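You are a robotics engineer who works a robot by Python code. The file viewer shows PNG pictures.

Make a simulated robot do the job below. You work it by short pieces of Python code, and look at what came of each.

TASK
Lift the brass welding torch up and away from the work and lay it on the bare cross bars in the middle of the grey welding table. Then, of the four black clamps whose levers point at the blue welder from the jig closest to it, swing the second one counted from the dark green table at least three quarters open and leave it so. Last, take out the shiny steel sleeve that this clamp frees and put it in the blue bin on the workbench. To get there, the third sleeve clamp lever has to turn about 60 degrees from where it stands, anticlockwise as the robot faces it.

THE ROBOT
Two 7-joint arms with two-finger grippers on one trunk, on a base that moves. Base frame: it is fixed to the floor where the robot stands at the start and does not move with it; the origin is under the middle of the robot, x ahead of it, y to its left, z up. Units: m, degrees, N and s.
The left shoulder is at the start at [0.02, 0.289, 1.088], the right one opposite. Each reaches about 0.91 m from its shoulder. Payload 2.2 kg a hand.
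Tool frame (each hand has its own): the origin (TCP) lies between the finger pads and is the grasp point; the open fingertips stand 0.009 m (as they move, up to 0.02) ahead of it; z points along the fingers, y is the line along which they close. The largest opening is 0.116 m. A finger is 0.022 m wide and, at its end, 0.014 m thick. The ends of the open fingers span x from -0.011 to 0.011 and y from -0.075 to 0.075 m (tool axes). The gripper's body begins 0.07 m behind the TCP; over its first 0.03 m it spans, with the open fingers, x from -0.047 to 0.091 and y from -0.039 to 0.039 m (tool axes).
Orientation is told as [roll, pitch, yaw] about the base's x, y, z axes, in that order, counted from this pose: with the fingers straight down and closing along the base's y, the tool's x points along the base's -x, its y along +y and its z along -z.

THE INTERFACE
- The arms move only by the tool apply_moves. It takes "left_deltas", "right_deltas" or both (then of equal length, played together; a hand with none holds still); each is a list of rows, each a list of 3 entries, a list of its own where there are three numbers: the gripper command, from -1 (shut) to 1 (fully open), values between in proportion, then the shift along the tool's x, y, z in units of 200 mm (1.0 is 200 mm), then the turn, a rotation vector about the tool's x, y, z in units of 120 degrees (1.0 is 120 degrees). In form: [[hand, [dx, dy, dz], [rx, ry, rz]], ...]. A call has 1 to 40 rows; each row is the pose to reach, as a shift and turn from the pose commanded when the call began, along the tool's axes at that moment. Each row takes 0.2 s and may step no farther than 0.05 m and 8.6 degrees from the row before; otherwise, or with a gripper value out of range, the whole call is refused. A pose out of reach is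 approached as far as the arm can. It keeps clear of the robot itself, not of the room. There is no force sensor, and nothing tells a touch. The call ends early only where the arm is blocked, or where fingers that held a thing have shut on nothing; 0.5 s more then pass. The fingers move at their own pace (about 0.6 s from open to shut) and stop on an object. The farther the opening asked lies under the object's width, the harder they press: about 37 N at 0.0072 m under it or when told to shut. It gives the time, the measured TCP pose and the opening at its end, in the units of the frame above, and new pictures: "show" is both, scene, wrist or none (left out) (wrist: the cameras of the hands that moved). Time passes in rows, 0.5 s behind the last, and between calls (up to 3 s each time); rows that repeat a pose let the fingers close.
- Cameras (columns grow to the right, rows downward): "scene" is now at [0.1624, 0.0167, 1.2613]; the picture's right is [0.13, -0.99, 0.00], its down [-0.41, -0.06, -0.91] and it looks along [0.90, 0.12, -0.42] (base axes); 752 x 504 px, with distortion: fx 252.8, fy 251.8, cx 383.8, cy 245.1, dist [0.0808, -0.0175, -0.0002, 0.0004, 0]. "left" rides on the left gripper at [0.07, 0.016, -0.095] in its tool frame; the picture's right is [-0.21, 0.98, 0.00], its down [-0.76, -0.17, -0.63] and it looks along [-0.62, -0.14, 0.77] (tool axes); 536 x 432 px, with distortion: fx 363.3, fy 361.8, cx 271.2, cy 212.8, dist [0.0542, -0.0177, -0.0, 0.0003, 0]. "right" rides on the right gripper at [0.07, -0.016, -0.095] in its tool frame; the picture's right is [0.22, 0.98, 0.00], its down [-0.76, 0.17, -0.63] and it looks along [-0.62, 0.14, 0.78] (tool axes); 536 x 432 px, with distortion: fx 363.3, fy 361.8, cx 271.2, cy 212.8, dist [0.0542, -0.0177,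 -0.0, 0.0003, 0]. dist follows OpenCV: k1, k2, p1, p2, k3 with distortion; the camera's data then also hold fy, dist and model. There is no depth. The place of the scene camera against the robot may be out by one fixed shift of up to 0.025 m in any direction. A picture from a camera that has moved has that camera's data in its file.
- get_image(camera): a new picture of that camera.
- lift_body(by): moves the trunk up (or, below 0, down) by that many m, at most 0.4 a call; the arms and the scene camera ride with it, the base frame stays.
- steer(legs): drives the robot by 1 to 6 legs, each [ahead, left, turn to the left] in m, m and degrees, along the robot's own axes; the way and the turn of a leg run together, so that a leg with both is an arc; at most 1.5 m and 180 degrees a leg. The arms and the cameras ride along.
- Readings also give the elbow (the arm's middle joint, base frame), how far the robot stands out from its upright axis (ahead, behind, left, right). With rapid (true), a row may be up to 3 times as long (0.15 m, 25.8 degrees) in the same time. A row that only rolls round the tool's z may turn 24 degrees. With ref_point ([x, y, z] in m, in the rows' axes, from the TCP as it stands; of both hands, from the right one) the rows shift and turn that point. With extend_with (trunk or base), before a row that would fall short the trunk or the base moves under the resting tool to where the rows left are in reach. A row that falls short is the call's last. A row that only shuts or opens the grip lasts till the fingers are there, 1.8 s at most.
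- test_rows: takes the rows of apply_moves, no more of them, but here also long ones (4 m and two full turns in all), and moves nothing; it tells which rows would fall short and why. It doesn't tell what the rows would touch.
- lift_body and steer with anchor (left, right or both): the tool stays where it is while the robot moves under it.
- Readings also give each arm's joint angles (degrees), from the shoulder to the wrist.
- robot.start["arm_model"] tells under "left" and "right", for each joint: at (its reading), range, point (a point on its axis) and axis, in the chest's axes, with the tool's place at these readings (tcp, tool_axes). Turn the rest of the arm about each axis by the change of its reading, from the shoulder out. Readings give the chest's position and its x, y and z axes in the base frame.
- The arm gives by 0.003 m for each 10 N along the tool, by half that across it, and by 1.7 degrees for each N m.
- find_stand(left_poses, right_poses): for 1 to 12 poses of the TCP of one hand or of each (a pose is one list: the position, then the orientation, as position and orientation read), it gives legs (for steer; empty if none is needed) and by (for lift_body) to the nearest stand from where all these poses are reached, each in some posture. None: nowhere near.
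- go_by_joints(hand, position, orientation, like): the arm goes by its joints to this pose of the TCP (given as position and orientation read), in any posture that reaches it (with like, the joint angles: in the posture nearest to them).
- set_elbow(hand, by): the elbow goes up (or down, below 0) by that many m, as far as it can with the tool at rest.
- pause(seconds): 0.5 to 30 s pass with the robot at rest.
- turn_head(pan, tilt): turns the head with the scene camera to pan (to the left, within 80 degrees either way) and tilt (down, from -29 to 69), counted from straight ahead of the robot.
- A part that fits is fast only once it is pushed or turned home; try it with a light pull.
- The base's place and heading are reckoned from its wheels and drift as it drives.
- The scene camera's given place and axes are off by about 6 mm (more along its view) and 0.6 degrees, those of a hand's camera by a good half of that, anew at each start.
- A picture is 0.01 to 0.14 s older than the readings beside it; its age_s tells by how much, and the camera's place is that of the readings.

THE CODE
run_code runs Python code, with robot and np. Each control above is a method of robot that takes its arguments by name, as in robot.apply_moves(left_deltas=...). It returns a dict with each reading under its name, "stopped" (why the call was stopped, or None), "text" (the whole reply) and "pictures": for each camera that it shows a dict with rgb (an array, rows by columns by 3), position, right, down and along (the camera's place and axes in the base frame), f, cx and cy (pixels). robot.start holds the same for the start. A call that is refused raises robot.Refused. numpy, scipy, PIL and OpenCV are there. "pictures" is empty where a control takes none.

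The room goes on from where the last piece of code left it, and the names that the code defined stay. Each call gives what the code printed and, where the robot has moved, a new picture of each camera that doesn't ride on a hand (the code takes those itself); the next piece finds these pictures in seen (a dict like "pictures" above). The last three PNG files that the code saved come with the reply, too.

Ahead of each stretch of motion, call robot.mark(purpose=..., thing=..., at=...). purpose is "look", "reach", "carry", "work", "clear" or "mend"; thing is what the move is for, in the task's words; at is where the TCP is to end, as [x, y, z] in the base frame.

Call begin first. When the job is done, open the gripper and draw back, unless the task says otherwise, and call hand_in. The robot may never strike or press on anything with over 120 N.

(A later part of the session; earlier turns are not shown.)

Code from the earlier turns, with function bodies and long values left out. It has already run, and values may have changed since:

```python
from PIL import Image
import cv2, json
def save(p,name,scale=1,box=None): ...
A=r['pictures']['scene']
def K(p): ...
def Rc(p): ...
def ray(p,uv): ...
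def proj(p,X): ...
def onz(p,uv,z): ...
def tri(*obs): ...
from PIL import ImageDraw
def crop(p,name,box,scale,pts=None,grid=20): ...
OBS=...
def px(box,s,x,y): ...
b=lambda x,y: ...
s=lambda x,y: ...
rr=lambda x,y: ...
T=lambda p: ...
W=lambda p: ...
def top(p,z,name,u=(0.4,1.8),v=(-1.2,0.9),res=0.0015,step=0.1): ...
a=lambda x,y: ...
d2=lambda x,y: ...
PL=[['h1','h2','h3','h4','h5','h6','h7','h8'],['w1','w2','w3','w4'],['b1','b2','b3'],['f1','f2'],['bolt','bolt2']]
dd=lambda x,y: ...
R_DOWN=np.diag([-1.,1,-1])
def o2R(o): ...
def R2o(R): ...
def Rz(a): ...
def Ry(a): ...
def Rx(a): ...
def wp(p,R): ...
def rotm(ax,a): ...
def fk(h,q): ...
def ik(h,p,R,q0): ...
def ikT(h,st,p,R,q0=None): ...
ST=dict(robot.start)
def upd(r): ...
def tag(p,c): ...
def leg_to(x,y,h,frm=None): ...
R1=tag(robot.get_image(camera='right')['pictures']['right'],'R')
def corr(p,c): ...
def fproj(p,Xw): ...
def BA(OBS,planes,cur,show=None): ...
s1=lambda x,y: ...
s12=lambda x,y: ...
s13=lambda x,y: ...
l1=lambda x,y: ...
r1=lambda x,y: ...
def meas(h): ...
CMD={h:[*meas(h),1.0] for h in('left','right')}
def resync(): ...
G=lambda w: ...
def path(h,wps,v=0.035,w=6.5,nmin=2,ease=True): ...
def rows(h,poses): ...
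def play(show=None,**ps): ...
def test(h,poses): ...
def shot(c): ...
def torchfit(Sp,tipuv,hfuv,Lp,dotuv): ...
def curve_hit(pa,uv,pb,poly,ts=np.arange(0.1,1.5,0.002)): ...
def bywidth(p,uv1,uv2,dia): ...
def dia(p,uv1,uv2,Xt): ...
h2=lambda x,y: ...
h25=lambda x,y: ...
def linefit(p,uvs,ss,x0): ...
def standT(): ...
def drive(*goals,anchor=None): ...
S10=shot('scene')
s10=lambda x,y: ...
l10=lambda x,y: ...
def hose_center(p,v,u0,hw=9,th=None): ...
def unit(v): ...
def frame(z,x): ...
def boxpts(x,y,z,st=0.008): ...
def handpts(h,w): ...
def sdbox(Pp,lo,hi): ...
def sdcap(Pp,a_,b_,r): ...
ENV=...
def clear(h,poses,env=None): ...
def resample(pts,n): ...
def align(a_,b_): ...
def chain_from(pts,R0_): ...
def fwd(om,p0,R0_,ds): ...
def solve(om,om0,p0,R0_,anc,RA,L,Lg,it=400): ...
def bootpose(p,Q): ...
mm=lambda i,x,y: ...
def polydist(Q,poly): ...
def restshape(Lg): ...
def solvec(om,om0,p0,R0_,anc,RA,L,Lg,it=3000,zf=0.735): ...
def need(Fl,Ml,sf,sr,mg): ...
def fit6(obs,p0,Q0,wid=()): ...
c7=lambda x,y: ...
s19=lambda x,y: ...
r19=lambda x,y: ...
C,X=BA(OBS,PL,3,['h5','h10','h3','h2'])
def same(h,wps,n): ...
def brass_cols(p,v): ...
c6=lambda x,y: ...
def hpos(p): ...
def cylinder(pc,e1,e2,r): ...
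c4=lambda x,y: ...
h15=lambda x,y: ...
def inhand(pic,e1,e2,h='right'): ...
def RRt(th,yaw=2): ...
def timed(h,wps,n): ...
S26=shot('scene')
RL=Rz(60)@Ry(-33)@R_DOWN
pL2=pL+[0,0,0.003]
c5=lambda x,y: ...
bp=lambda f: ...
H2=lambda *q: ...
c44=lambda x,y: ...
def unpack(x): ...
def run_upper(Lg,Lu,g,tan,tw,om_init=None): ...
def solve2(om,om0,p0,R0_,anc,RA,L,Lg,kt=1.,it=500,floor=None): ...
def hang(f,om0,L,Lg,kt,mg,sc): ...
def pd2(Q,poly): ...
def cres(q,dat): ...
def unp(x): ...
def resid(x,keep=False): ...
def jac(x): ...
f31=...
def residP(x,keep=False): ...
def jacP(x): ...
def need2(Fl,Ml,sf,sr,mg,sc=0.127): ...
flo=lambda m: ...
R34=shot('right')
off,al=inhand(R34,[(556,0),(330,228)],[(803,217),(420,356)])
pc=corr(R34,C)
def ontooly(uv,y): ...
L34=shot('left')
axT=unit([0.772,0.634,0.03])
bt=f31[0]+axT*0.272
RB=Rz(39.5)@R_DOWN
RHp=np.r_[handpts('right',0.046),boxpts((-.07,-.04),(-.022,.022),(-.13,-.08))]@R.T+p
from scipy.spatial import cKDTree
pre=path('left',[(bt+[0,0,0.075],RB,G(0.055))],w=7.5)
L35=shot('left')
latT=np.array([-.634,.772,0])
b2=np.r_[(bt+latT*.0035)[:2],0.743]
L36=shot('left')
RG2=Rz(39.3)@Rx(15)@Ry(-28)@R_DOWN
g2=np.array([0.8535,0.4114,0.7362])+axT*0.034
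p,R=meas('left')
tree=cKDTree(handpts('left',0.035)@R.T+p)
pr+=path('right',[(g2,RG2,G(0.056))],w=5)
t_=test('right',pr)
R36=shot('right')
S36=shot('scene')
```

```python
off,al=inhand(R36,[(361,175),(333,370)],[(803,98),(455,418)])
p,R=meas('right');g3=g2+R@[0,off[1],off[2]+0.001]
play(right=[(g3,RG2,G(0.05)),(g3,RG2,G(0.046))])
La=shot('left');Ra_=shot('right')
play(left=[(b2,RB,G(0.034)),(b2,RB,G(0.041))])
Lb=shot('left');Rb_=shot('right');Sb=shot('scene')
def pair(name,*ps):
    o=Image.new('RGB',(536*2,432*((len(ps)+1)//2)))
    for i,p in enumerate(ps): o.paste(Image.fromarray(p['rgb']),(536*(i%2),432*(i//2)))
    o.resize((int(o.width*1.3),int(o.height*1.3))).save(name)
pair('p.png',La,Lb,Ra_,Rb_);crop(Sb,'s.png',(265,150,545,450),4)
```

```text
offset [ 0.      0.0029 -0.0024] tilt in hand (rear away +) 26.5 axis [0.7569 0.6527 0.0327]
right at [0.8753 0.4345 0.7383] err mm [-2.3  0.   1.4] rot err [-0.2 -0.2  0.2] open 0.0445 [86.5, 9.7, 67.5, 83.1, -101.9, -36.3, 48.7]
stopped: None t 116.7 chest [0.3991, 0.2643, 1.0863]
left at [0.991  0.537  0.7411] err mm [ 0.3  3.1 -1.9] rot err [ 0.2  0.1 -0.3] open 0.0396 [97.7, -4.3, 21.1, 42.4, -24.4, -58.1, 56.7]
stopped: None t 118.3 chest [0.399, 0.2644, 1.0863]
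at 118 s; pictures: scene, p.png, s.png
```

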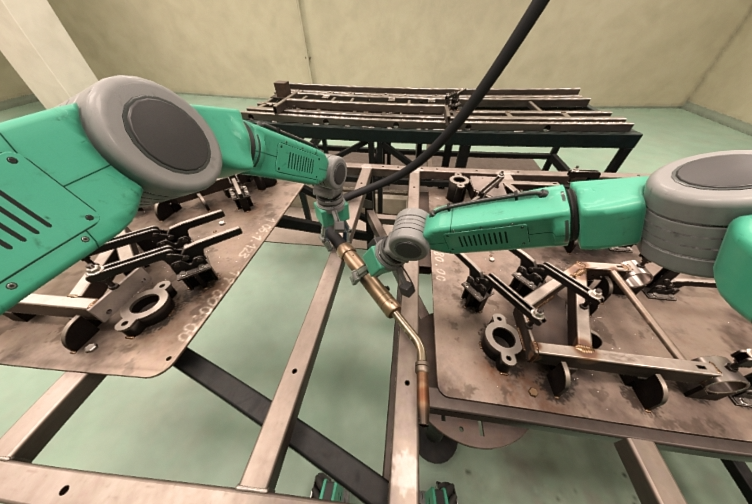

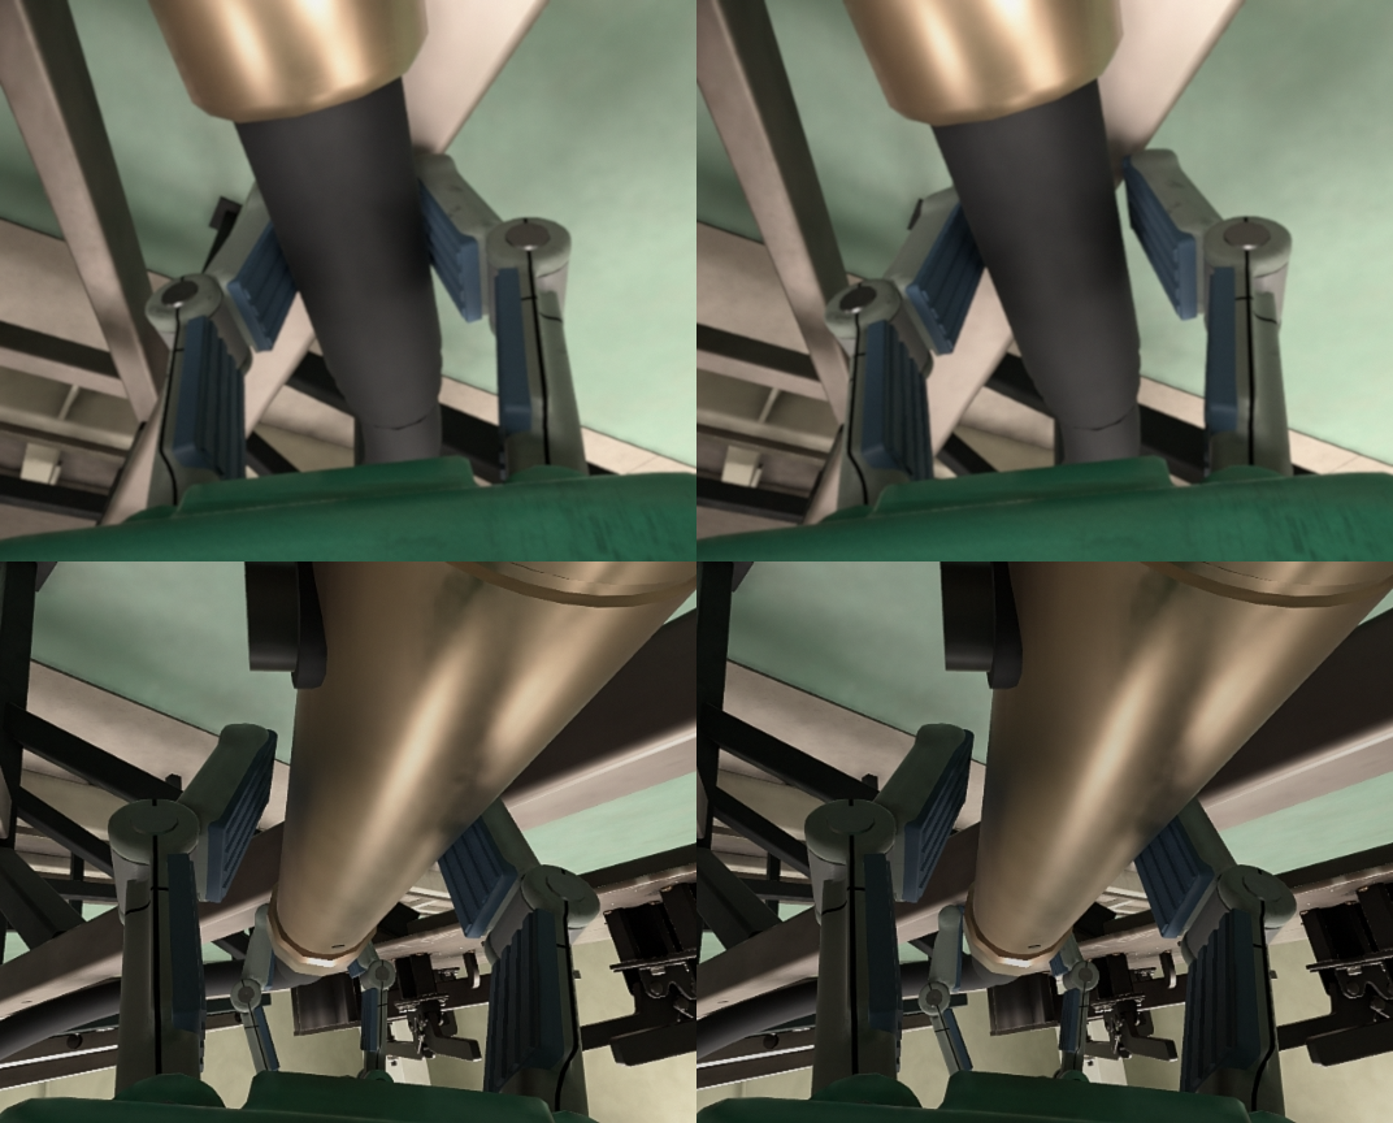

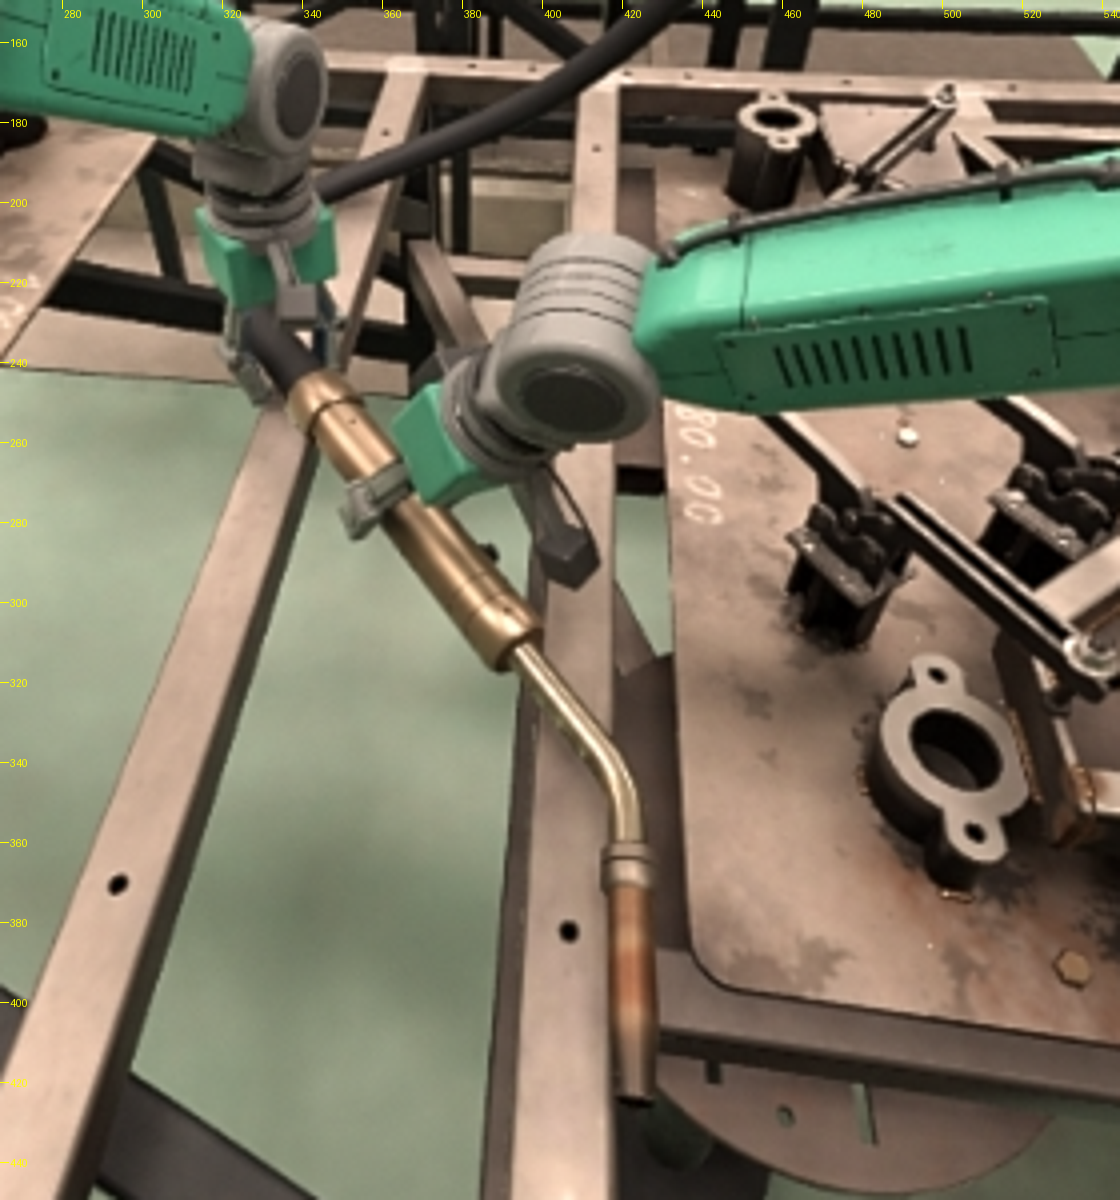

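```python
robot.mark(purpose="clear", thing="brass welding torch", at=W(g3).tolist())
play(left=[(b2,RB,G(0.05))],right=[(g3,RG2,G(0.06))])
Lc=shot('left');Rc_=shot('right')
upd(robot.pause(seconds=4))
Ld=shot('left');Rd=shot('right');Sd=shot('scene')
pair('p.png',Lc,Ld,Rc_,Rd);crop(Sd,'s.png',(360,280,460,440),7)
def shift(a_,b_,box):
    g=lambda p:cv2.GaussianBlur(cv2.cvtColor(p['rgb'],cv2.COLOR_RGB2GRAY),(0,0),1)[box[1]:box[3],box[0]:box[2]].astype('f4')
    return cv2.findTransformECC(g(a_),g(b_),np.eye(2,3,dtype='f4'),cv2.MOTION_TRANSLATION)[1][:,2].round(2)
for a_,b_ in((Lb,Lc),(Lc,Ld)): print('L',shift(a_,b_,(130,40,320,110)))
for a_,b_ in((Rb_,Rc_),(Rc_,Rd)): print('R',shift(a_,b_,(180,40,260,105)),shift(a_,b_,(220,280,275,312)))
```

```text
left at [0.9907 0.5379 0.741 ] err mm [-0.  4. -2.] rot err [ 0.2 -0.4 -0.3] open 0.0486 [98.2, -4.1, 21.0, 43.5, -24.6, -57.1, 57.0]
right at [0.8755 0.4347 0.7387] err mm [-2.2  0.2  1.8] rot err [-0.2 -0.2  0.2] open 0.0583 [86.6, 9.7, 67.5, 83.0, -101.6, -36.3, 48.5]
stopped: None t 119.1 chest [0.399, 0.2644, 1.0863]
L [-4.12 -0.06]
L [0.36 0.29]
R [ 0.39 -3.88] [ 0.42 -0.71]
R [-0.42  0.03] [-0.25  0.01]
at 123 s; pictures: scene, p.png, s.png
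```

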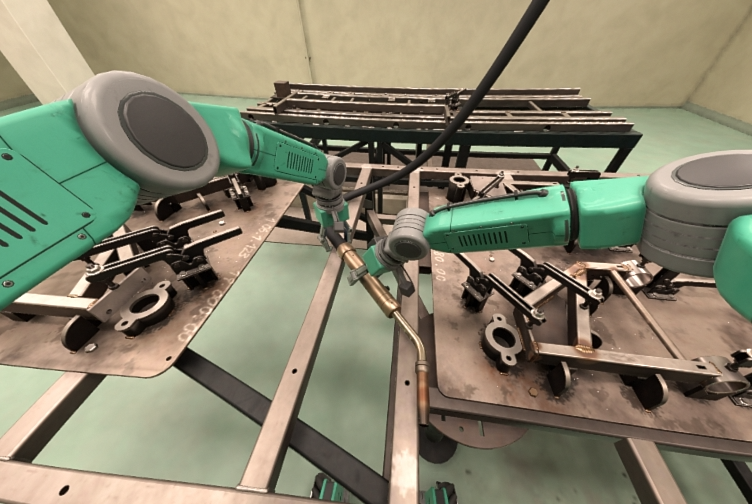

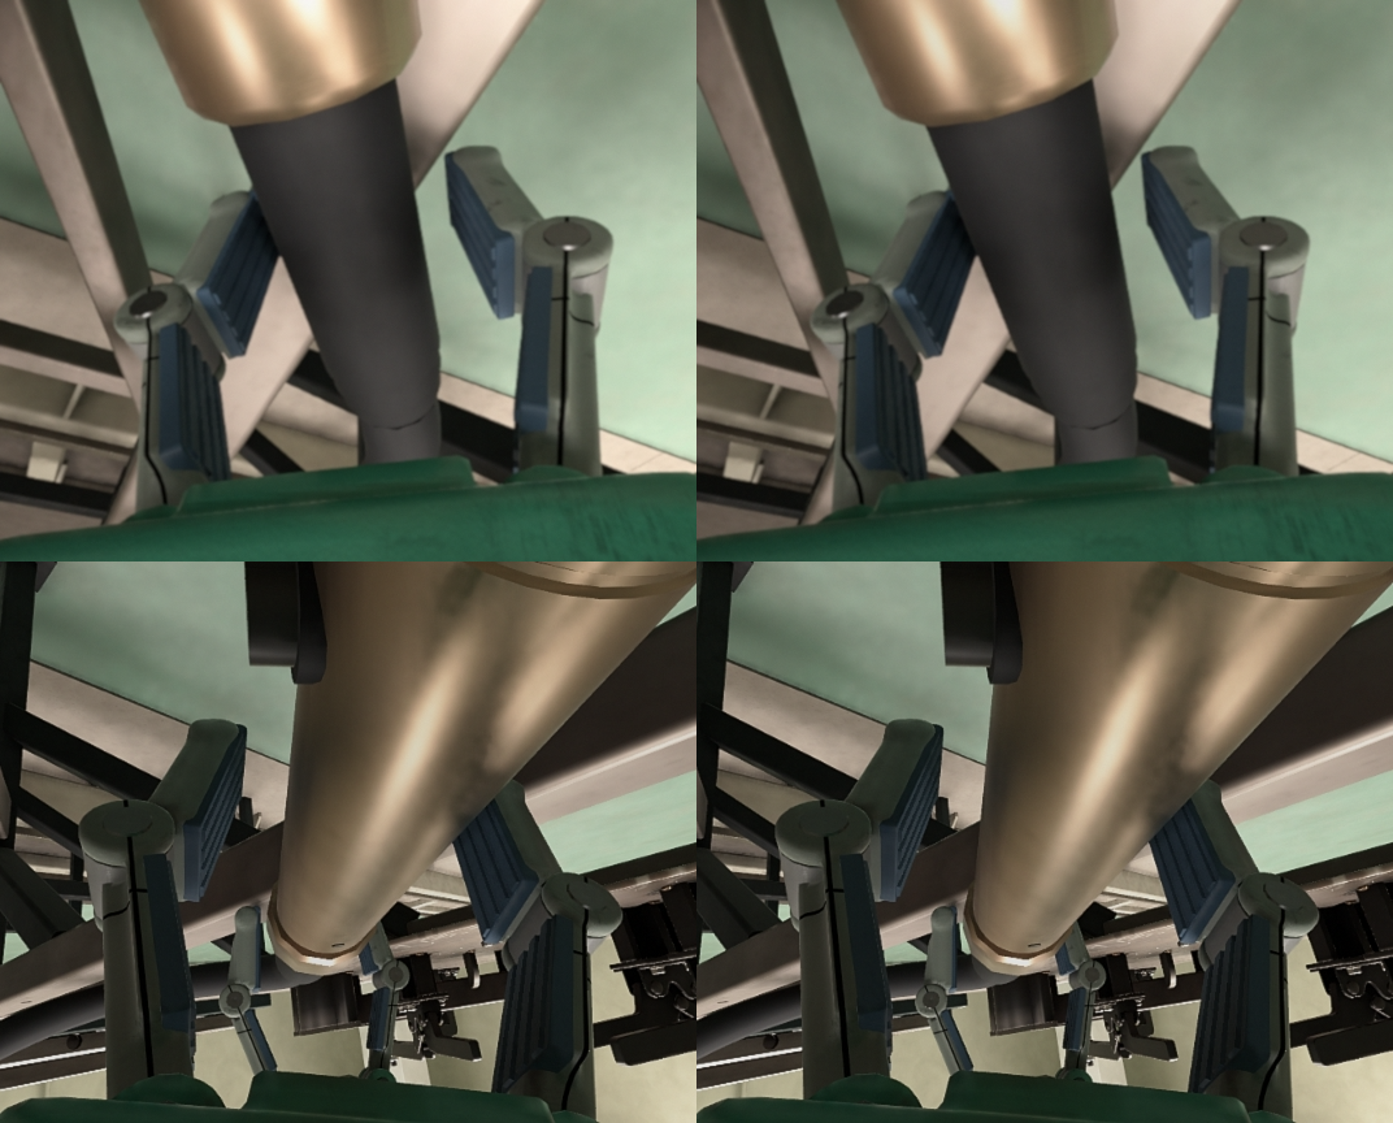

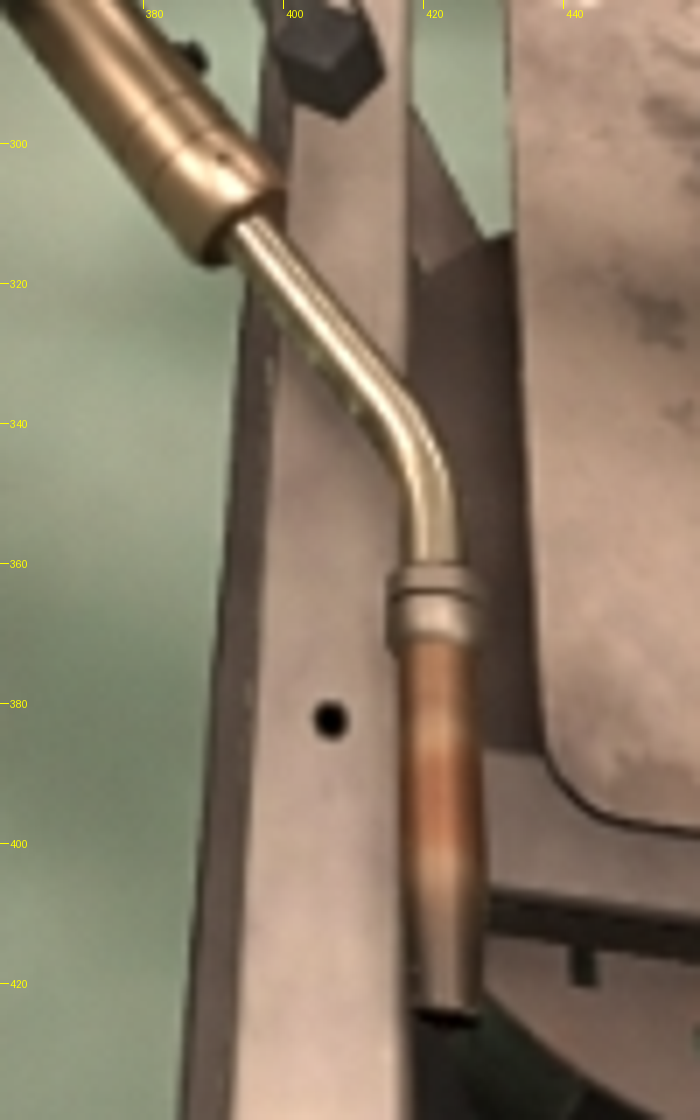

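```python
robot.mark(purpose="clear", thing="brass welding torch", at=W([0.86,-0.08,0.94]).tolist())
wl=[(b2+[0,0.003,0.07],RB,G(0.055)),([0.90,0.56,0.90],Rz(25)@R_DOWN,G(0.07)),([0.70,0.58,0.95],Rz(3)@R_DOWN,G(0.07))]
wr=[(g3-RG2[:,2]*0.06+[0,0,0.01],RG2,G(0.06)),([0.84,0.30,0.90],Rz(43)@Ry(-10)@R_DOWN,G(0.055)),([0.86,-0.08,0.94],Rz(43)@R_DOWN,G(0.05))]
pr=path('right',wr,v=0.04);pl_=path('left',wl,nmin=len(pr));print(len(pr),len(pl_))
clear('right',pr)
t_=robot.test_rows(left_deltas=rows('left',pl_),right_deltas=rows('right',pr));print(t_['text'])
if 'every row' in t_['text']: play(left=pl_,right=pr)
S40=shot('scene');save(S40,'s.png',2)
```

```text
17 17
{'rbar': (0.0363, 0), 'lbar': (0.0443, 0), 'farlever': (0.269, 7), 'lev1': (0.1175, 8), 'lev': (0.1293, 14), 'lplate': (0.2685, 0)}
every row is in reach
left at [0.6988 0.5833 0.9478] err mm [-1.2  3.3 -2.2] rot err [ 0.  -0.2  0.1] open 0.0676 [154.1, 17.8, 24.1, 126.5, -40.0, -41.9, 47.5]
right at [ 0.8564 -0.0785  0.9388] err mm [-3.6  1.5 -1.2] rot err [ 0.1 -0.3 -0.2] open 0.0497 [117.9, 62.4, 62.8, 97.6, -78.0, -85.9, -7.8]
stopped: None t 127.6 chest [0.3957, 0.2624, 1.0873]
at 128 s; pictures: scene, s.png
```

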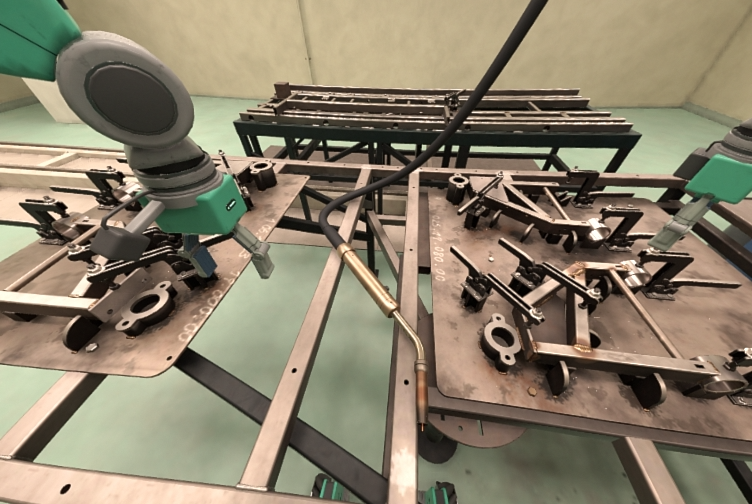

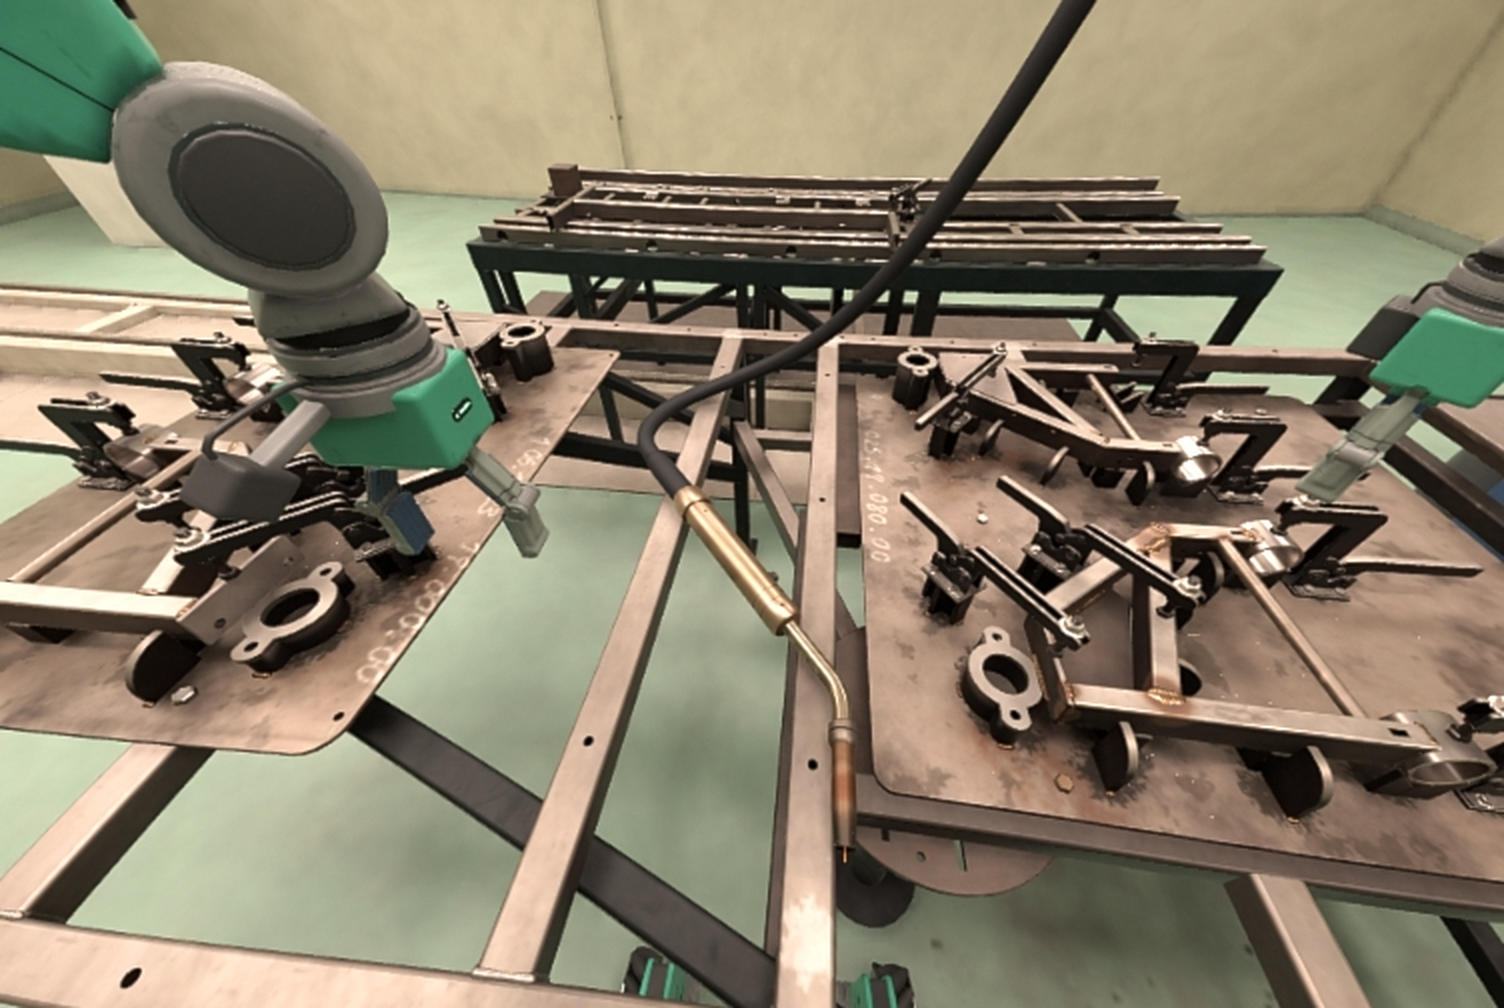

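```python
print(T(ST['right_elbow']))
robot.mark(purpose="reach", thing="second black clamp lever counted from the dark green table", at=W([1.175,-0.445,0.695]).tolist())
upd(robot.turn_head(pan=-45,tilt=38))
drive((0.325,-0.2,50));CUR=4
S41=shot('scene');save(S41,'s.png',2);R41=shot('right');save(R41,'r.png',2);L41=shot('left');save(L41,'l.png',1.5);print(T(ST['right_elbow']))
```

```text
[ 0.5597 -0.2467  1.1651]
stopped None stand [ 0.3159 -0.1928 49.8   ] L [0.3945 0.2438 0.9479] R [ 0.983  -0.0941  0.9397] t 132.9
[ 0.9    -0.4277  1.1655]
at 133 s; pictures: scene, s.png, r.png, l.png
```

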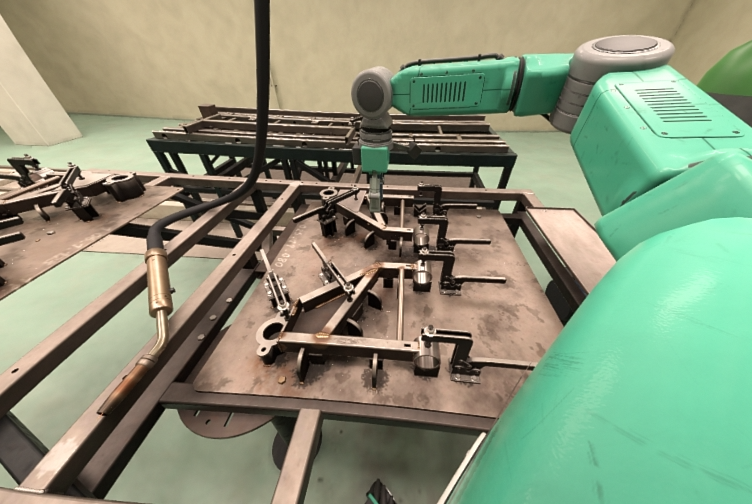

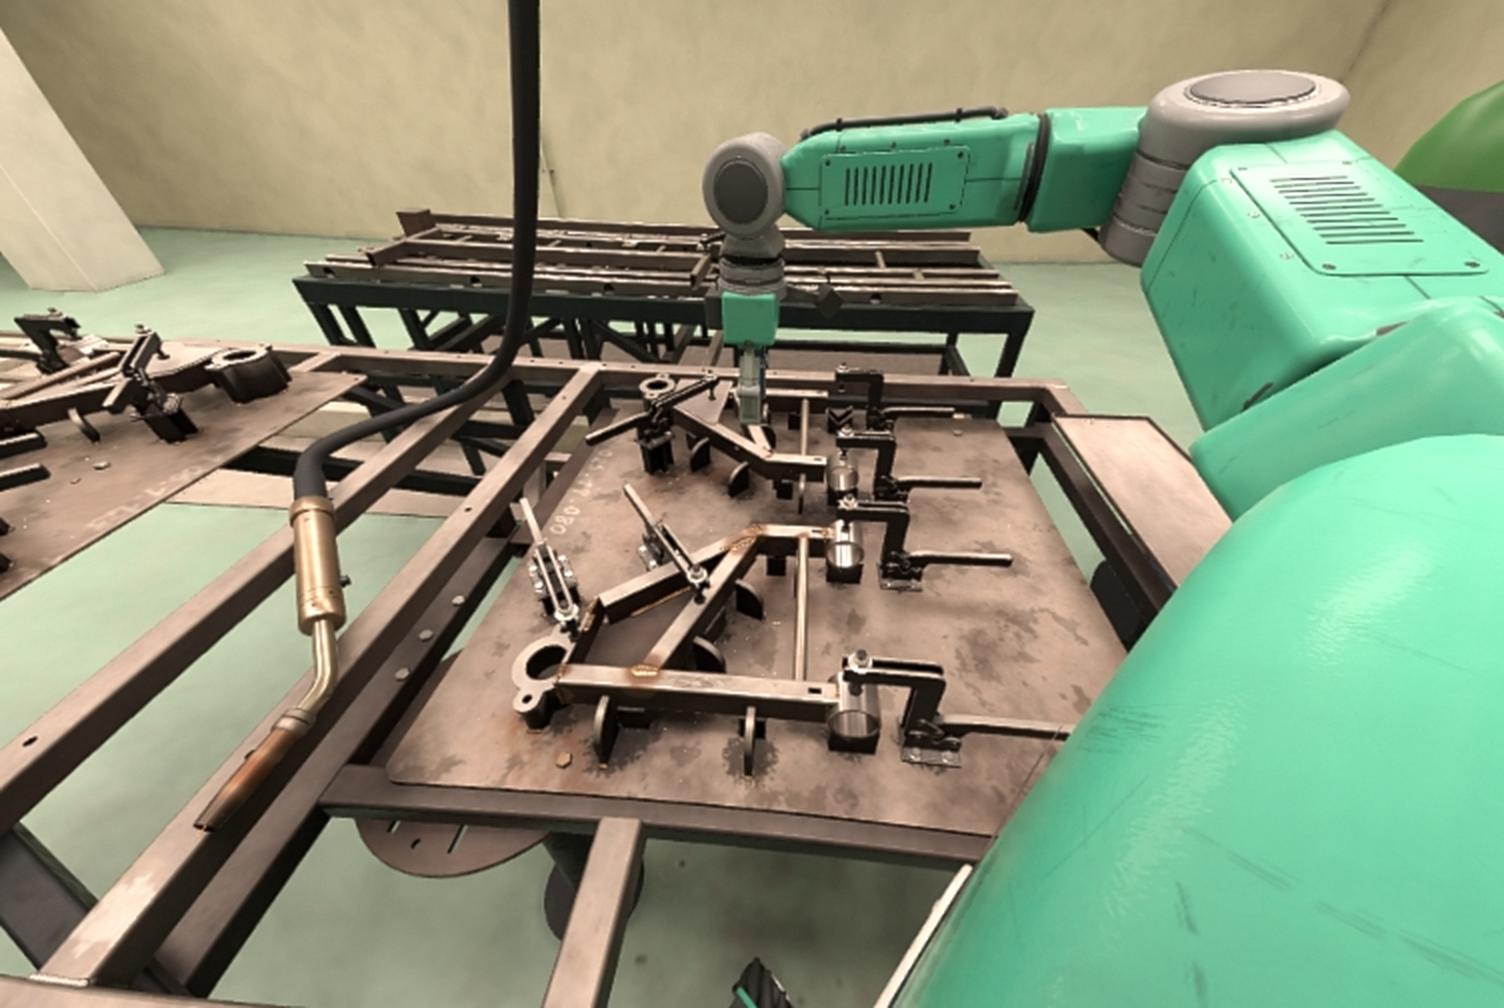

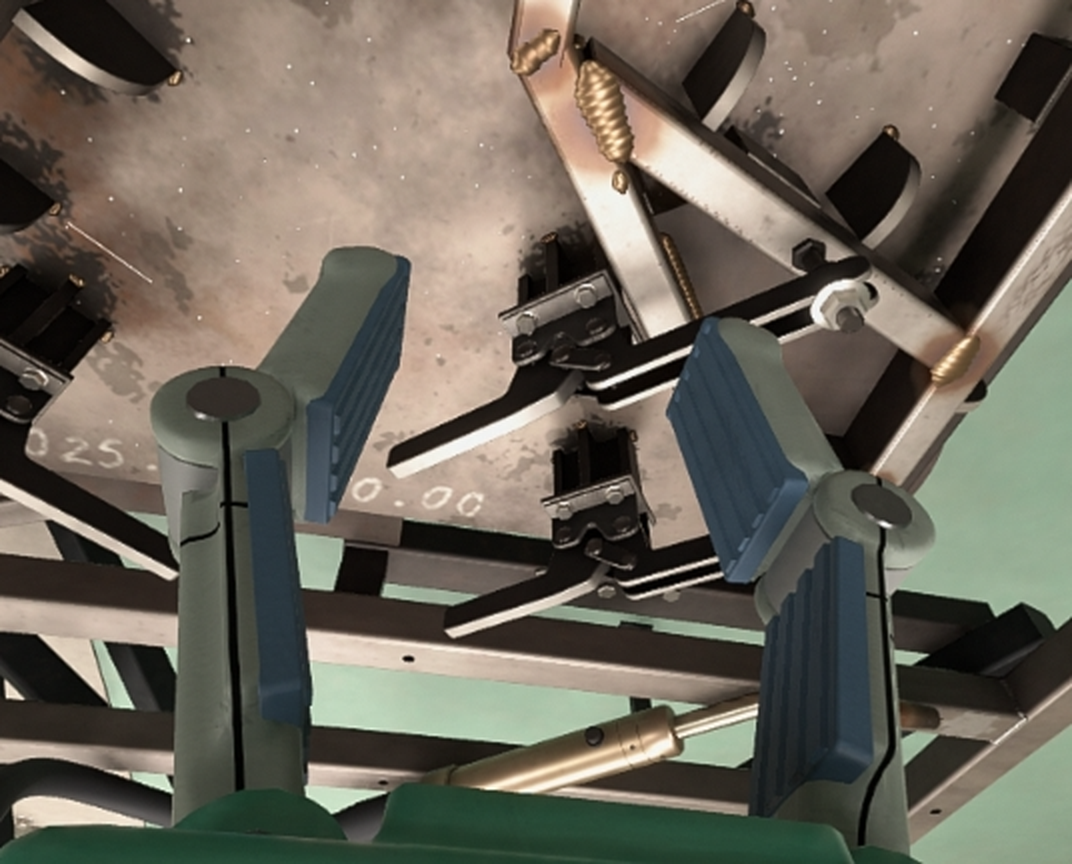

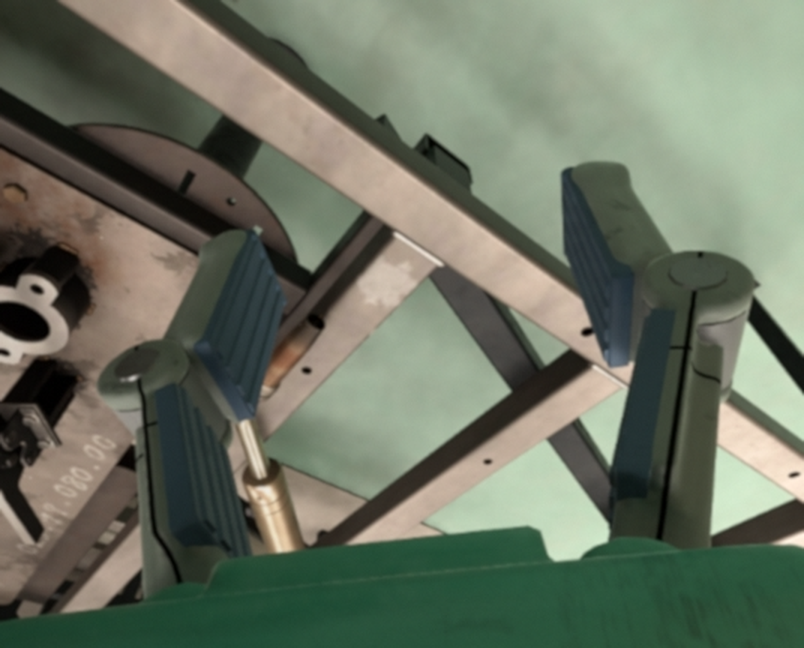

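```python
s41=lambda x,y:(S41,h2(x,y));r41=lambda x,y:(R41,h2(x,y));l41=lambda x,y:(L41,h15(x,y))
OBS['h5']+=[s41(468,509.5),r41(408.5,658.5)];OBS['h10'].append(r41(384,782));OBS['h2']+=[s41(30,741),l41(487,461.5)];OBS['h3'].append(l41(307,370.5));OBS['h1']+=[l41(587,331),r41(936,812)]
OBS['f1']+=[s41(527,698.5),l41(37,289)];OBS['bolt']+=[s41(563.5,759.5),l41(14,193)];OBS['stool']+=[s41(415,843),l41(232,201)]
OBS['slot1'].append(s41(815,691));OBS['slot3'].append(s41(817,460));OBS['l3'].append(s41(980,481));OBS['l2'].append(s41(1011,556));OBS['bolt4'].append(s41(958,433));OBS['b1'].append(s41(402,673.5));OBS['b3'].append(s41(459,600))
C,X=BA(OBS,PL,4,['h5','h10','h3','h2','h1','slot1','slot3','l3','l2','bolt4','c1top','h7'])
def side(p,u,v=(-0.5,-0.16),z=(0.62,0.86),res=0.0005):
    vs=np.arange(v[1],v[0],-res);zs=np.arange(z[1],z[0],-res);Z,V=np.meshgrid(zs,vs,indexing='ij')
    q=fproj(corr(p,C),W(np.c_[np.full(Z.size,u),V.ravel(),Z.ravel()]))
    im=cv2.remap(p['rgb'],q[:,0].reshape(Z.shape).astype('f4'),q[:,1].reshape(Z.shape).astype('f4'),cv2.INTER_CUBIC)
    im=Image.fromarray((255*(im/255.)**0.6).astype('u1'));d=ImageDraw.Draw(im)
    for a_ in np.arange(np.ceil(z[0]/.02)*.02,z[1],.02):
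        d.text((0,(z[1]-a_)/res-5),'%.2f'%a_,fill=(255,255,0))
        for b_ in np.arange(np.ceil(v[0]/.02)*.02,v[1],.02):
            xx,yy=(v[1]-b_)/res,(z[1]-a_)/res;d.ellipse([xx-1,yy-1,xx+1,yy+1],fill=(0,255,255))
    for b_ in np.arange(np.ceil(v[0]/.02)*.02,v[1],.02): d.text(((v[1]-b_)/res-12,0),'%.2f'%b_,fill=(255,255,0))
    return im
def grid(name,ims,nc=2):
    w,h=ims[0].size;o=Image.new('RGB',(w*nc,h*((len(ims)+nc-1)//nc)))
    for i,im in enumerate(ims): o.paste(im,(w*(i%nc),h*(i//nc)))
    o.save(name)
u1=T(X['slot1'])[0];u3=T(X['l3'])[0];u2=T(X['l2'])[0]
grid('g.png',[side(R1,u1-.008),side(S41,u1-.008),side(A,u1-.008),side(R1,u2-.008),side(S41,u3-.005),side(S26,u3-.005)])
```

```text
cost 100.85022198266144 426
[[0.0054, 0.0017, -0.0047], [-0.0028, 0.0057, -0.0032], [0.0005, 0.0035, -0.0008], [-0.0007, 0.0026, -0.0078], [-0.0034, -0.0021, 0.0011], [-0.0049, 0.004, 0.0004], [-0.0024, 0.0007, -0.0127], [-0.005, 0.0035, 0.002], [-0.0002, 0.0024, 0.002], [-0.0001, 0.0033, 0.0057], [-0.0007, 0.0089, 0.0018]]
h5 [0.9977 0.3346 0.7184] [0.0016 0.0013 0.0022] [0.1, 0.4, 0.3, 0.5, 0.5, 0.4, 0.2, 0.6, 0.1, 0.2, 0.3]
h10 [0.9999 0.5402 0.7186] [0.0017 0.0014 0.0022] [1.1, 1.1, 0.7, 0.8, 0.7, 0.4]
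h3 [0.6488 0.3344 0.7181] [0.0014 0.0012 0.0022] [0.2, 0.4, 0.6, 0.3, 0.4, 0.4, 0.4]
h2 [0.6474 0.5425 0.718 ] [0.0015 0.0014 0.0022] [0.3, 0.7, 0.4, 0.9, 0.3, 0.2, 0.7]
h1 [0.4741 0.4865 0.7183] [0.0014 0.0013 0.0022] [0.2, 0.5, 0.2, 0.5, 0.7]
slot1 [ 0.7432 -0.1853  0.7257] [0.0016 0.0017 0.0026] [0.5, 0.6, 0.5, 0.1, 0.5]
slot3 [ 1.175  -0.1857  0.7247] [0.0037 0.0022 0.0029] [0.3, 0.6, 0.3, 0.5, 0.9]
l3 [ 1.1741 -0.4638  0.6957] [0.0038 0.0038 0.0034] [0.2, 0.6, 0.1, 0.3]
l2 [ 0.9889 -0.4608  0.6969] [0.0028 0.0032 0.0032] [0.8, 0.2, 1.3]
bolt4 [ 1.4202 -0.4882  0.6431] [0.0034 0.003  0.0023] [0.1, 0.2, 0.1, 0.3]
c1top [ 0.7446 -0.2259  0.7924] [0.002  0.002  0.0029] [1.3, 0.3, 0.5]
h7 [ 0.4772 -0.2703  0.7182] [0.0019 0.0018 0.0022] [0.3, 0.2]
at 133 s; pictures: g.png
```

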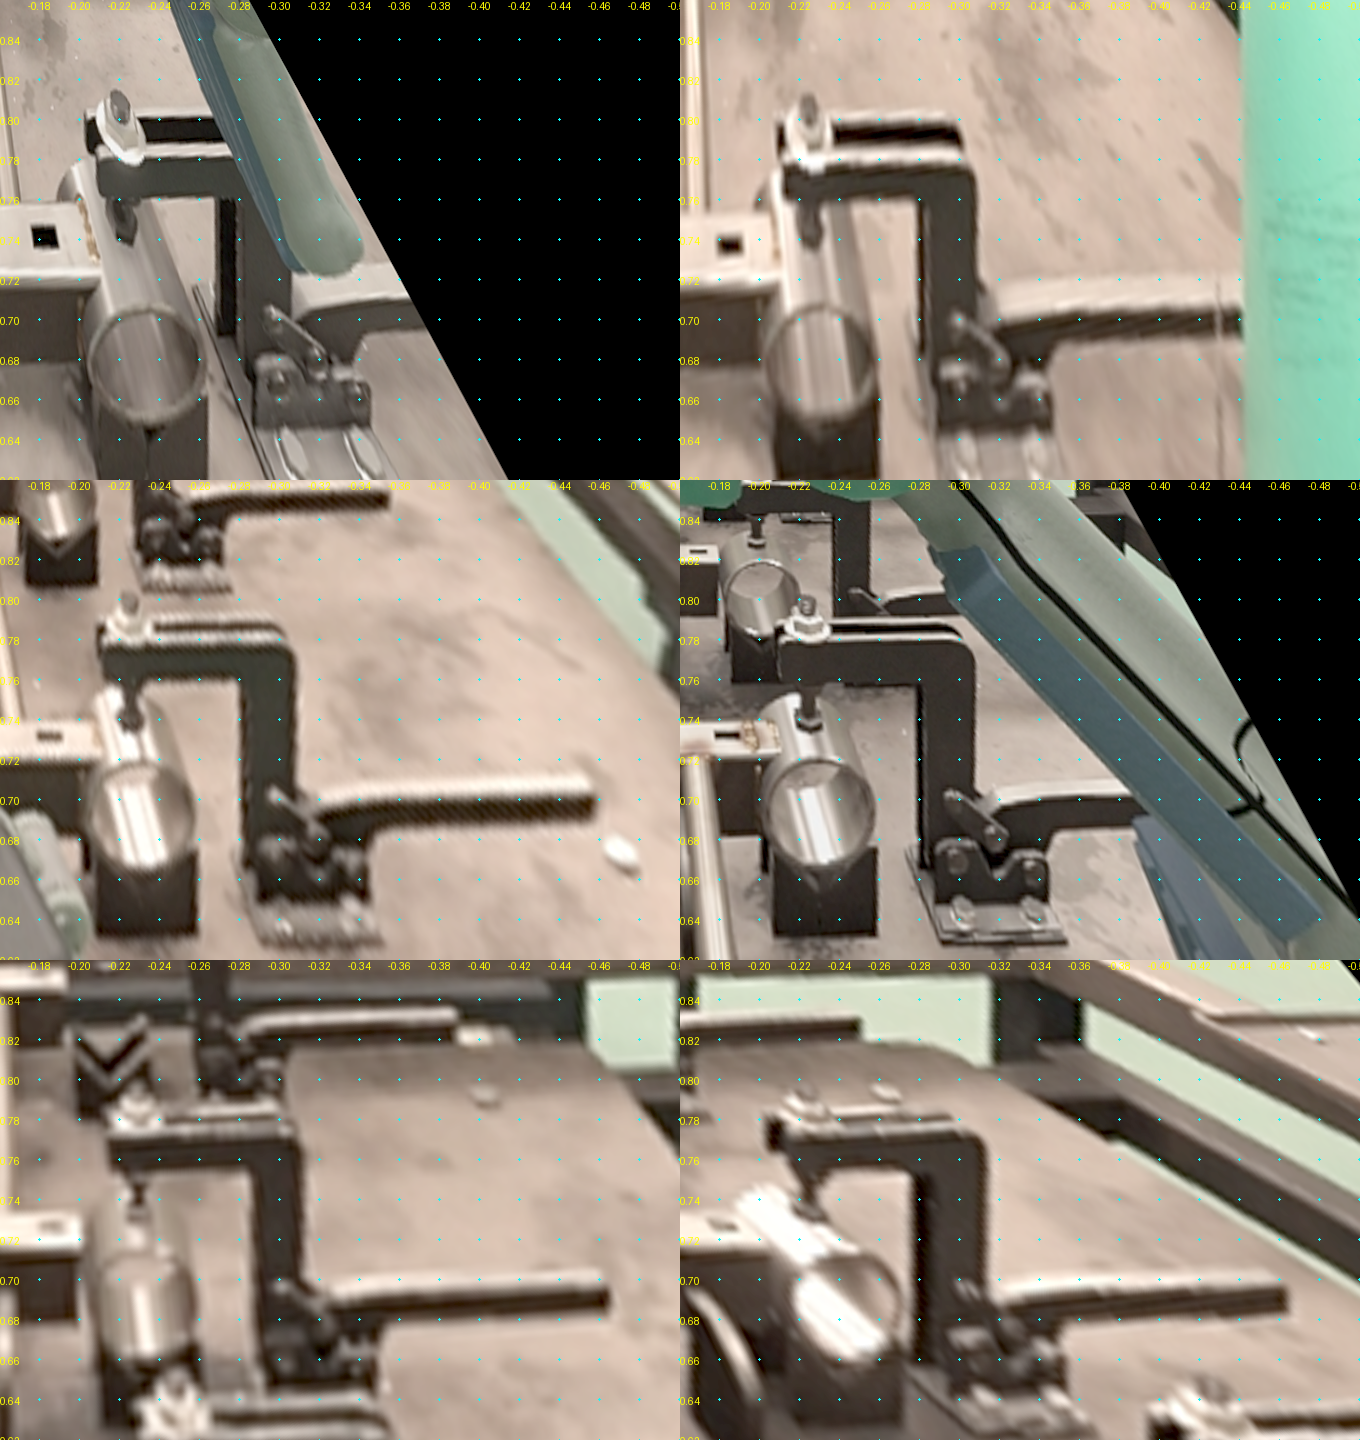

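```python
s41c=corr(S41,C)
tr=tri((s41c,h2(1053,415)),(corr(A,C),a(840,128)[1]),(corr(S10,C),h2(1292,559)));print('tray far-left',T(tr[0]),tr[1])
def clampenv(u): return lambda Q:np.minimum.reduce([sdbox(Q,[u-.012,-.312,.64],[u+.012,-.28,.78]),sdbox(Q,[u-.012,-.312,.755],[u+.012,-.21,.795]),sdbox(Q,[u-.006,-.465,.68],[u+.006,-.3,.70])])
ENV2={'plate':lambda Q:sdbox(Q,[.6,-.58,.6],[1.5,.27,.637]),'tray':lambda Q:sdbox(Q,[.68,-.85,.68],[1.4,T(tr[0])[1],T(tr[0])[2]+.003]),'c2':clampenv(u2),'c4':clampenv(1.42),'c3arm':lambda Q:sdbox(Q,[u3-.012,-.312,.64],[u3+.012,-.21,.795])}
def RLev(t): return Rz(90)@Ry(-t)@R_DOWN
gl=np.array([u3,-0.457,0.697]);print(RLev(35))
pre=path('right',[([1.10,-0.34,0.88],RLev(18),G(0.04)),(gl-RLev(35)[:,2]*0.065,RLev(35),G(0.035))])
clear('right',pre+[(gl,RLev(35),G(.035))],ENV2)
Bv=np.array([u3,-0.342,0.661])
def lev(th,g,R): return (Bv+Rx(-th)@(g-Bv),Rx(-th)@R,-1)
print(lev(60,gl,RLev(35)))
t_=test('right',pre+[lev(t,gl,RLev(35)) for t in (0,15,30,45,60,70)]+[(np.array([u3,-.232,.70]),R_DOWN,0)])
```

```text
tray far-left [ 1.3492 -0.6253  0.7315] [0.0004, 0.0003, 0.0002]
[[-0.     -1.      0.    ]
 [-0.8192  0.      0.5736]
 [-0.5736  0.     -0.8192]]
{'plate': (0.0373, 16), 'tray': (0.0163, 16), 'c2': (0.089, 7), 'c4': (0.2006, 16), 'c3arm': (0.0695, 9)}
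(array([ 1.1741, -0.3683,  0.7786]), array([[-0.    , -1.    ,  0.    ],
       [-0.9063,  0.    , -0.4226],
       [ 0.4226, -0.    , -0.9063]]), -1)
every row is in reach
at 133 s; pictures: scene
```

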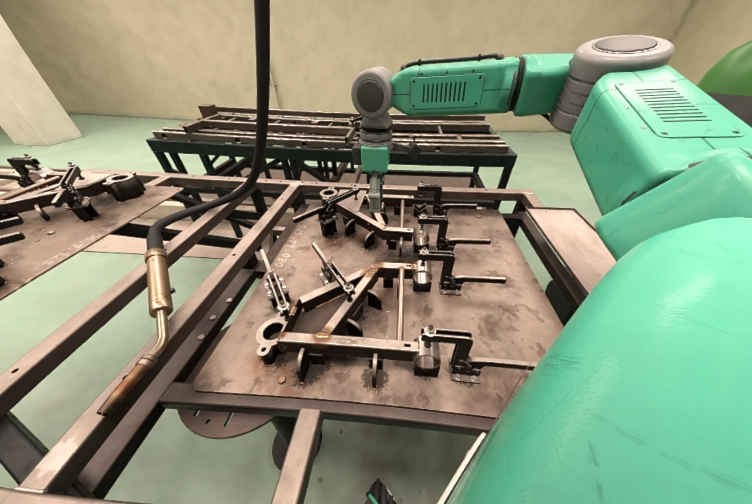

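```python
robot.mark(purpose="reach", thing="second black clamp lever counted from the dark green table", at=W(gl).tolist())
play(right=pre);print(T(ST['right_elbow']))
R42=shot('right');S42=shot('scene')
crop(R42,'r.png',(0,0,536,432),2.5,fproj(corr(R42,C),W(np.array([[u3,-.4638,.6957],[u3,-.36,.6957]]))));crop(S42,'s.png',(380,140,580,320),6)
```

```text
right at [ 1.1764 -0.4968  0.7508] err mm [ 2.3 -2.5  0.6] rot err [-0.2 -0.   0.2] open 0.0342 [88.1, 78.1, 26.5, 30.2, 6.8, -75.3, -117.8]
stopped: None t 136.8 chest [0.2721, -0.2554, 1.0862]
[ 0.8759 -0.5227  1.0581]
at 137 s; pictures: scene, r.png, s.png
```

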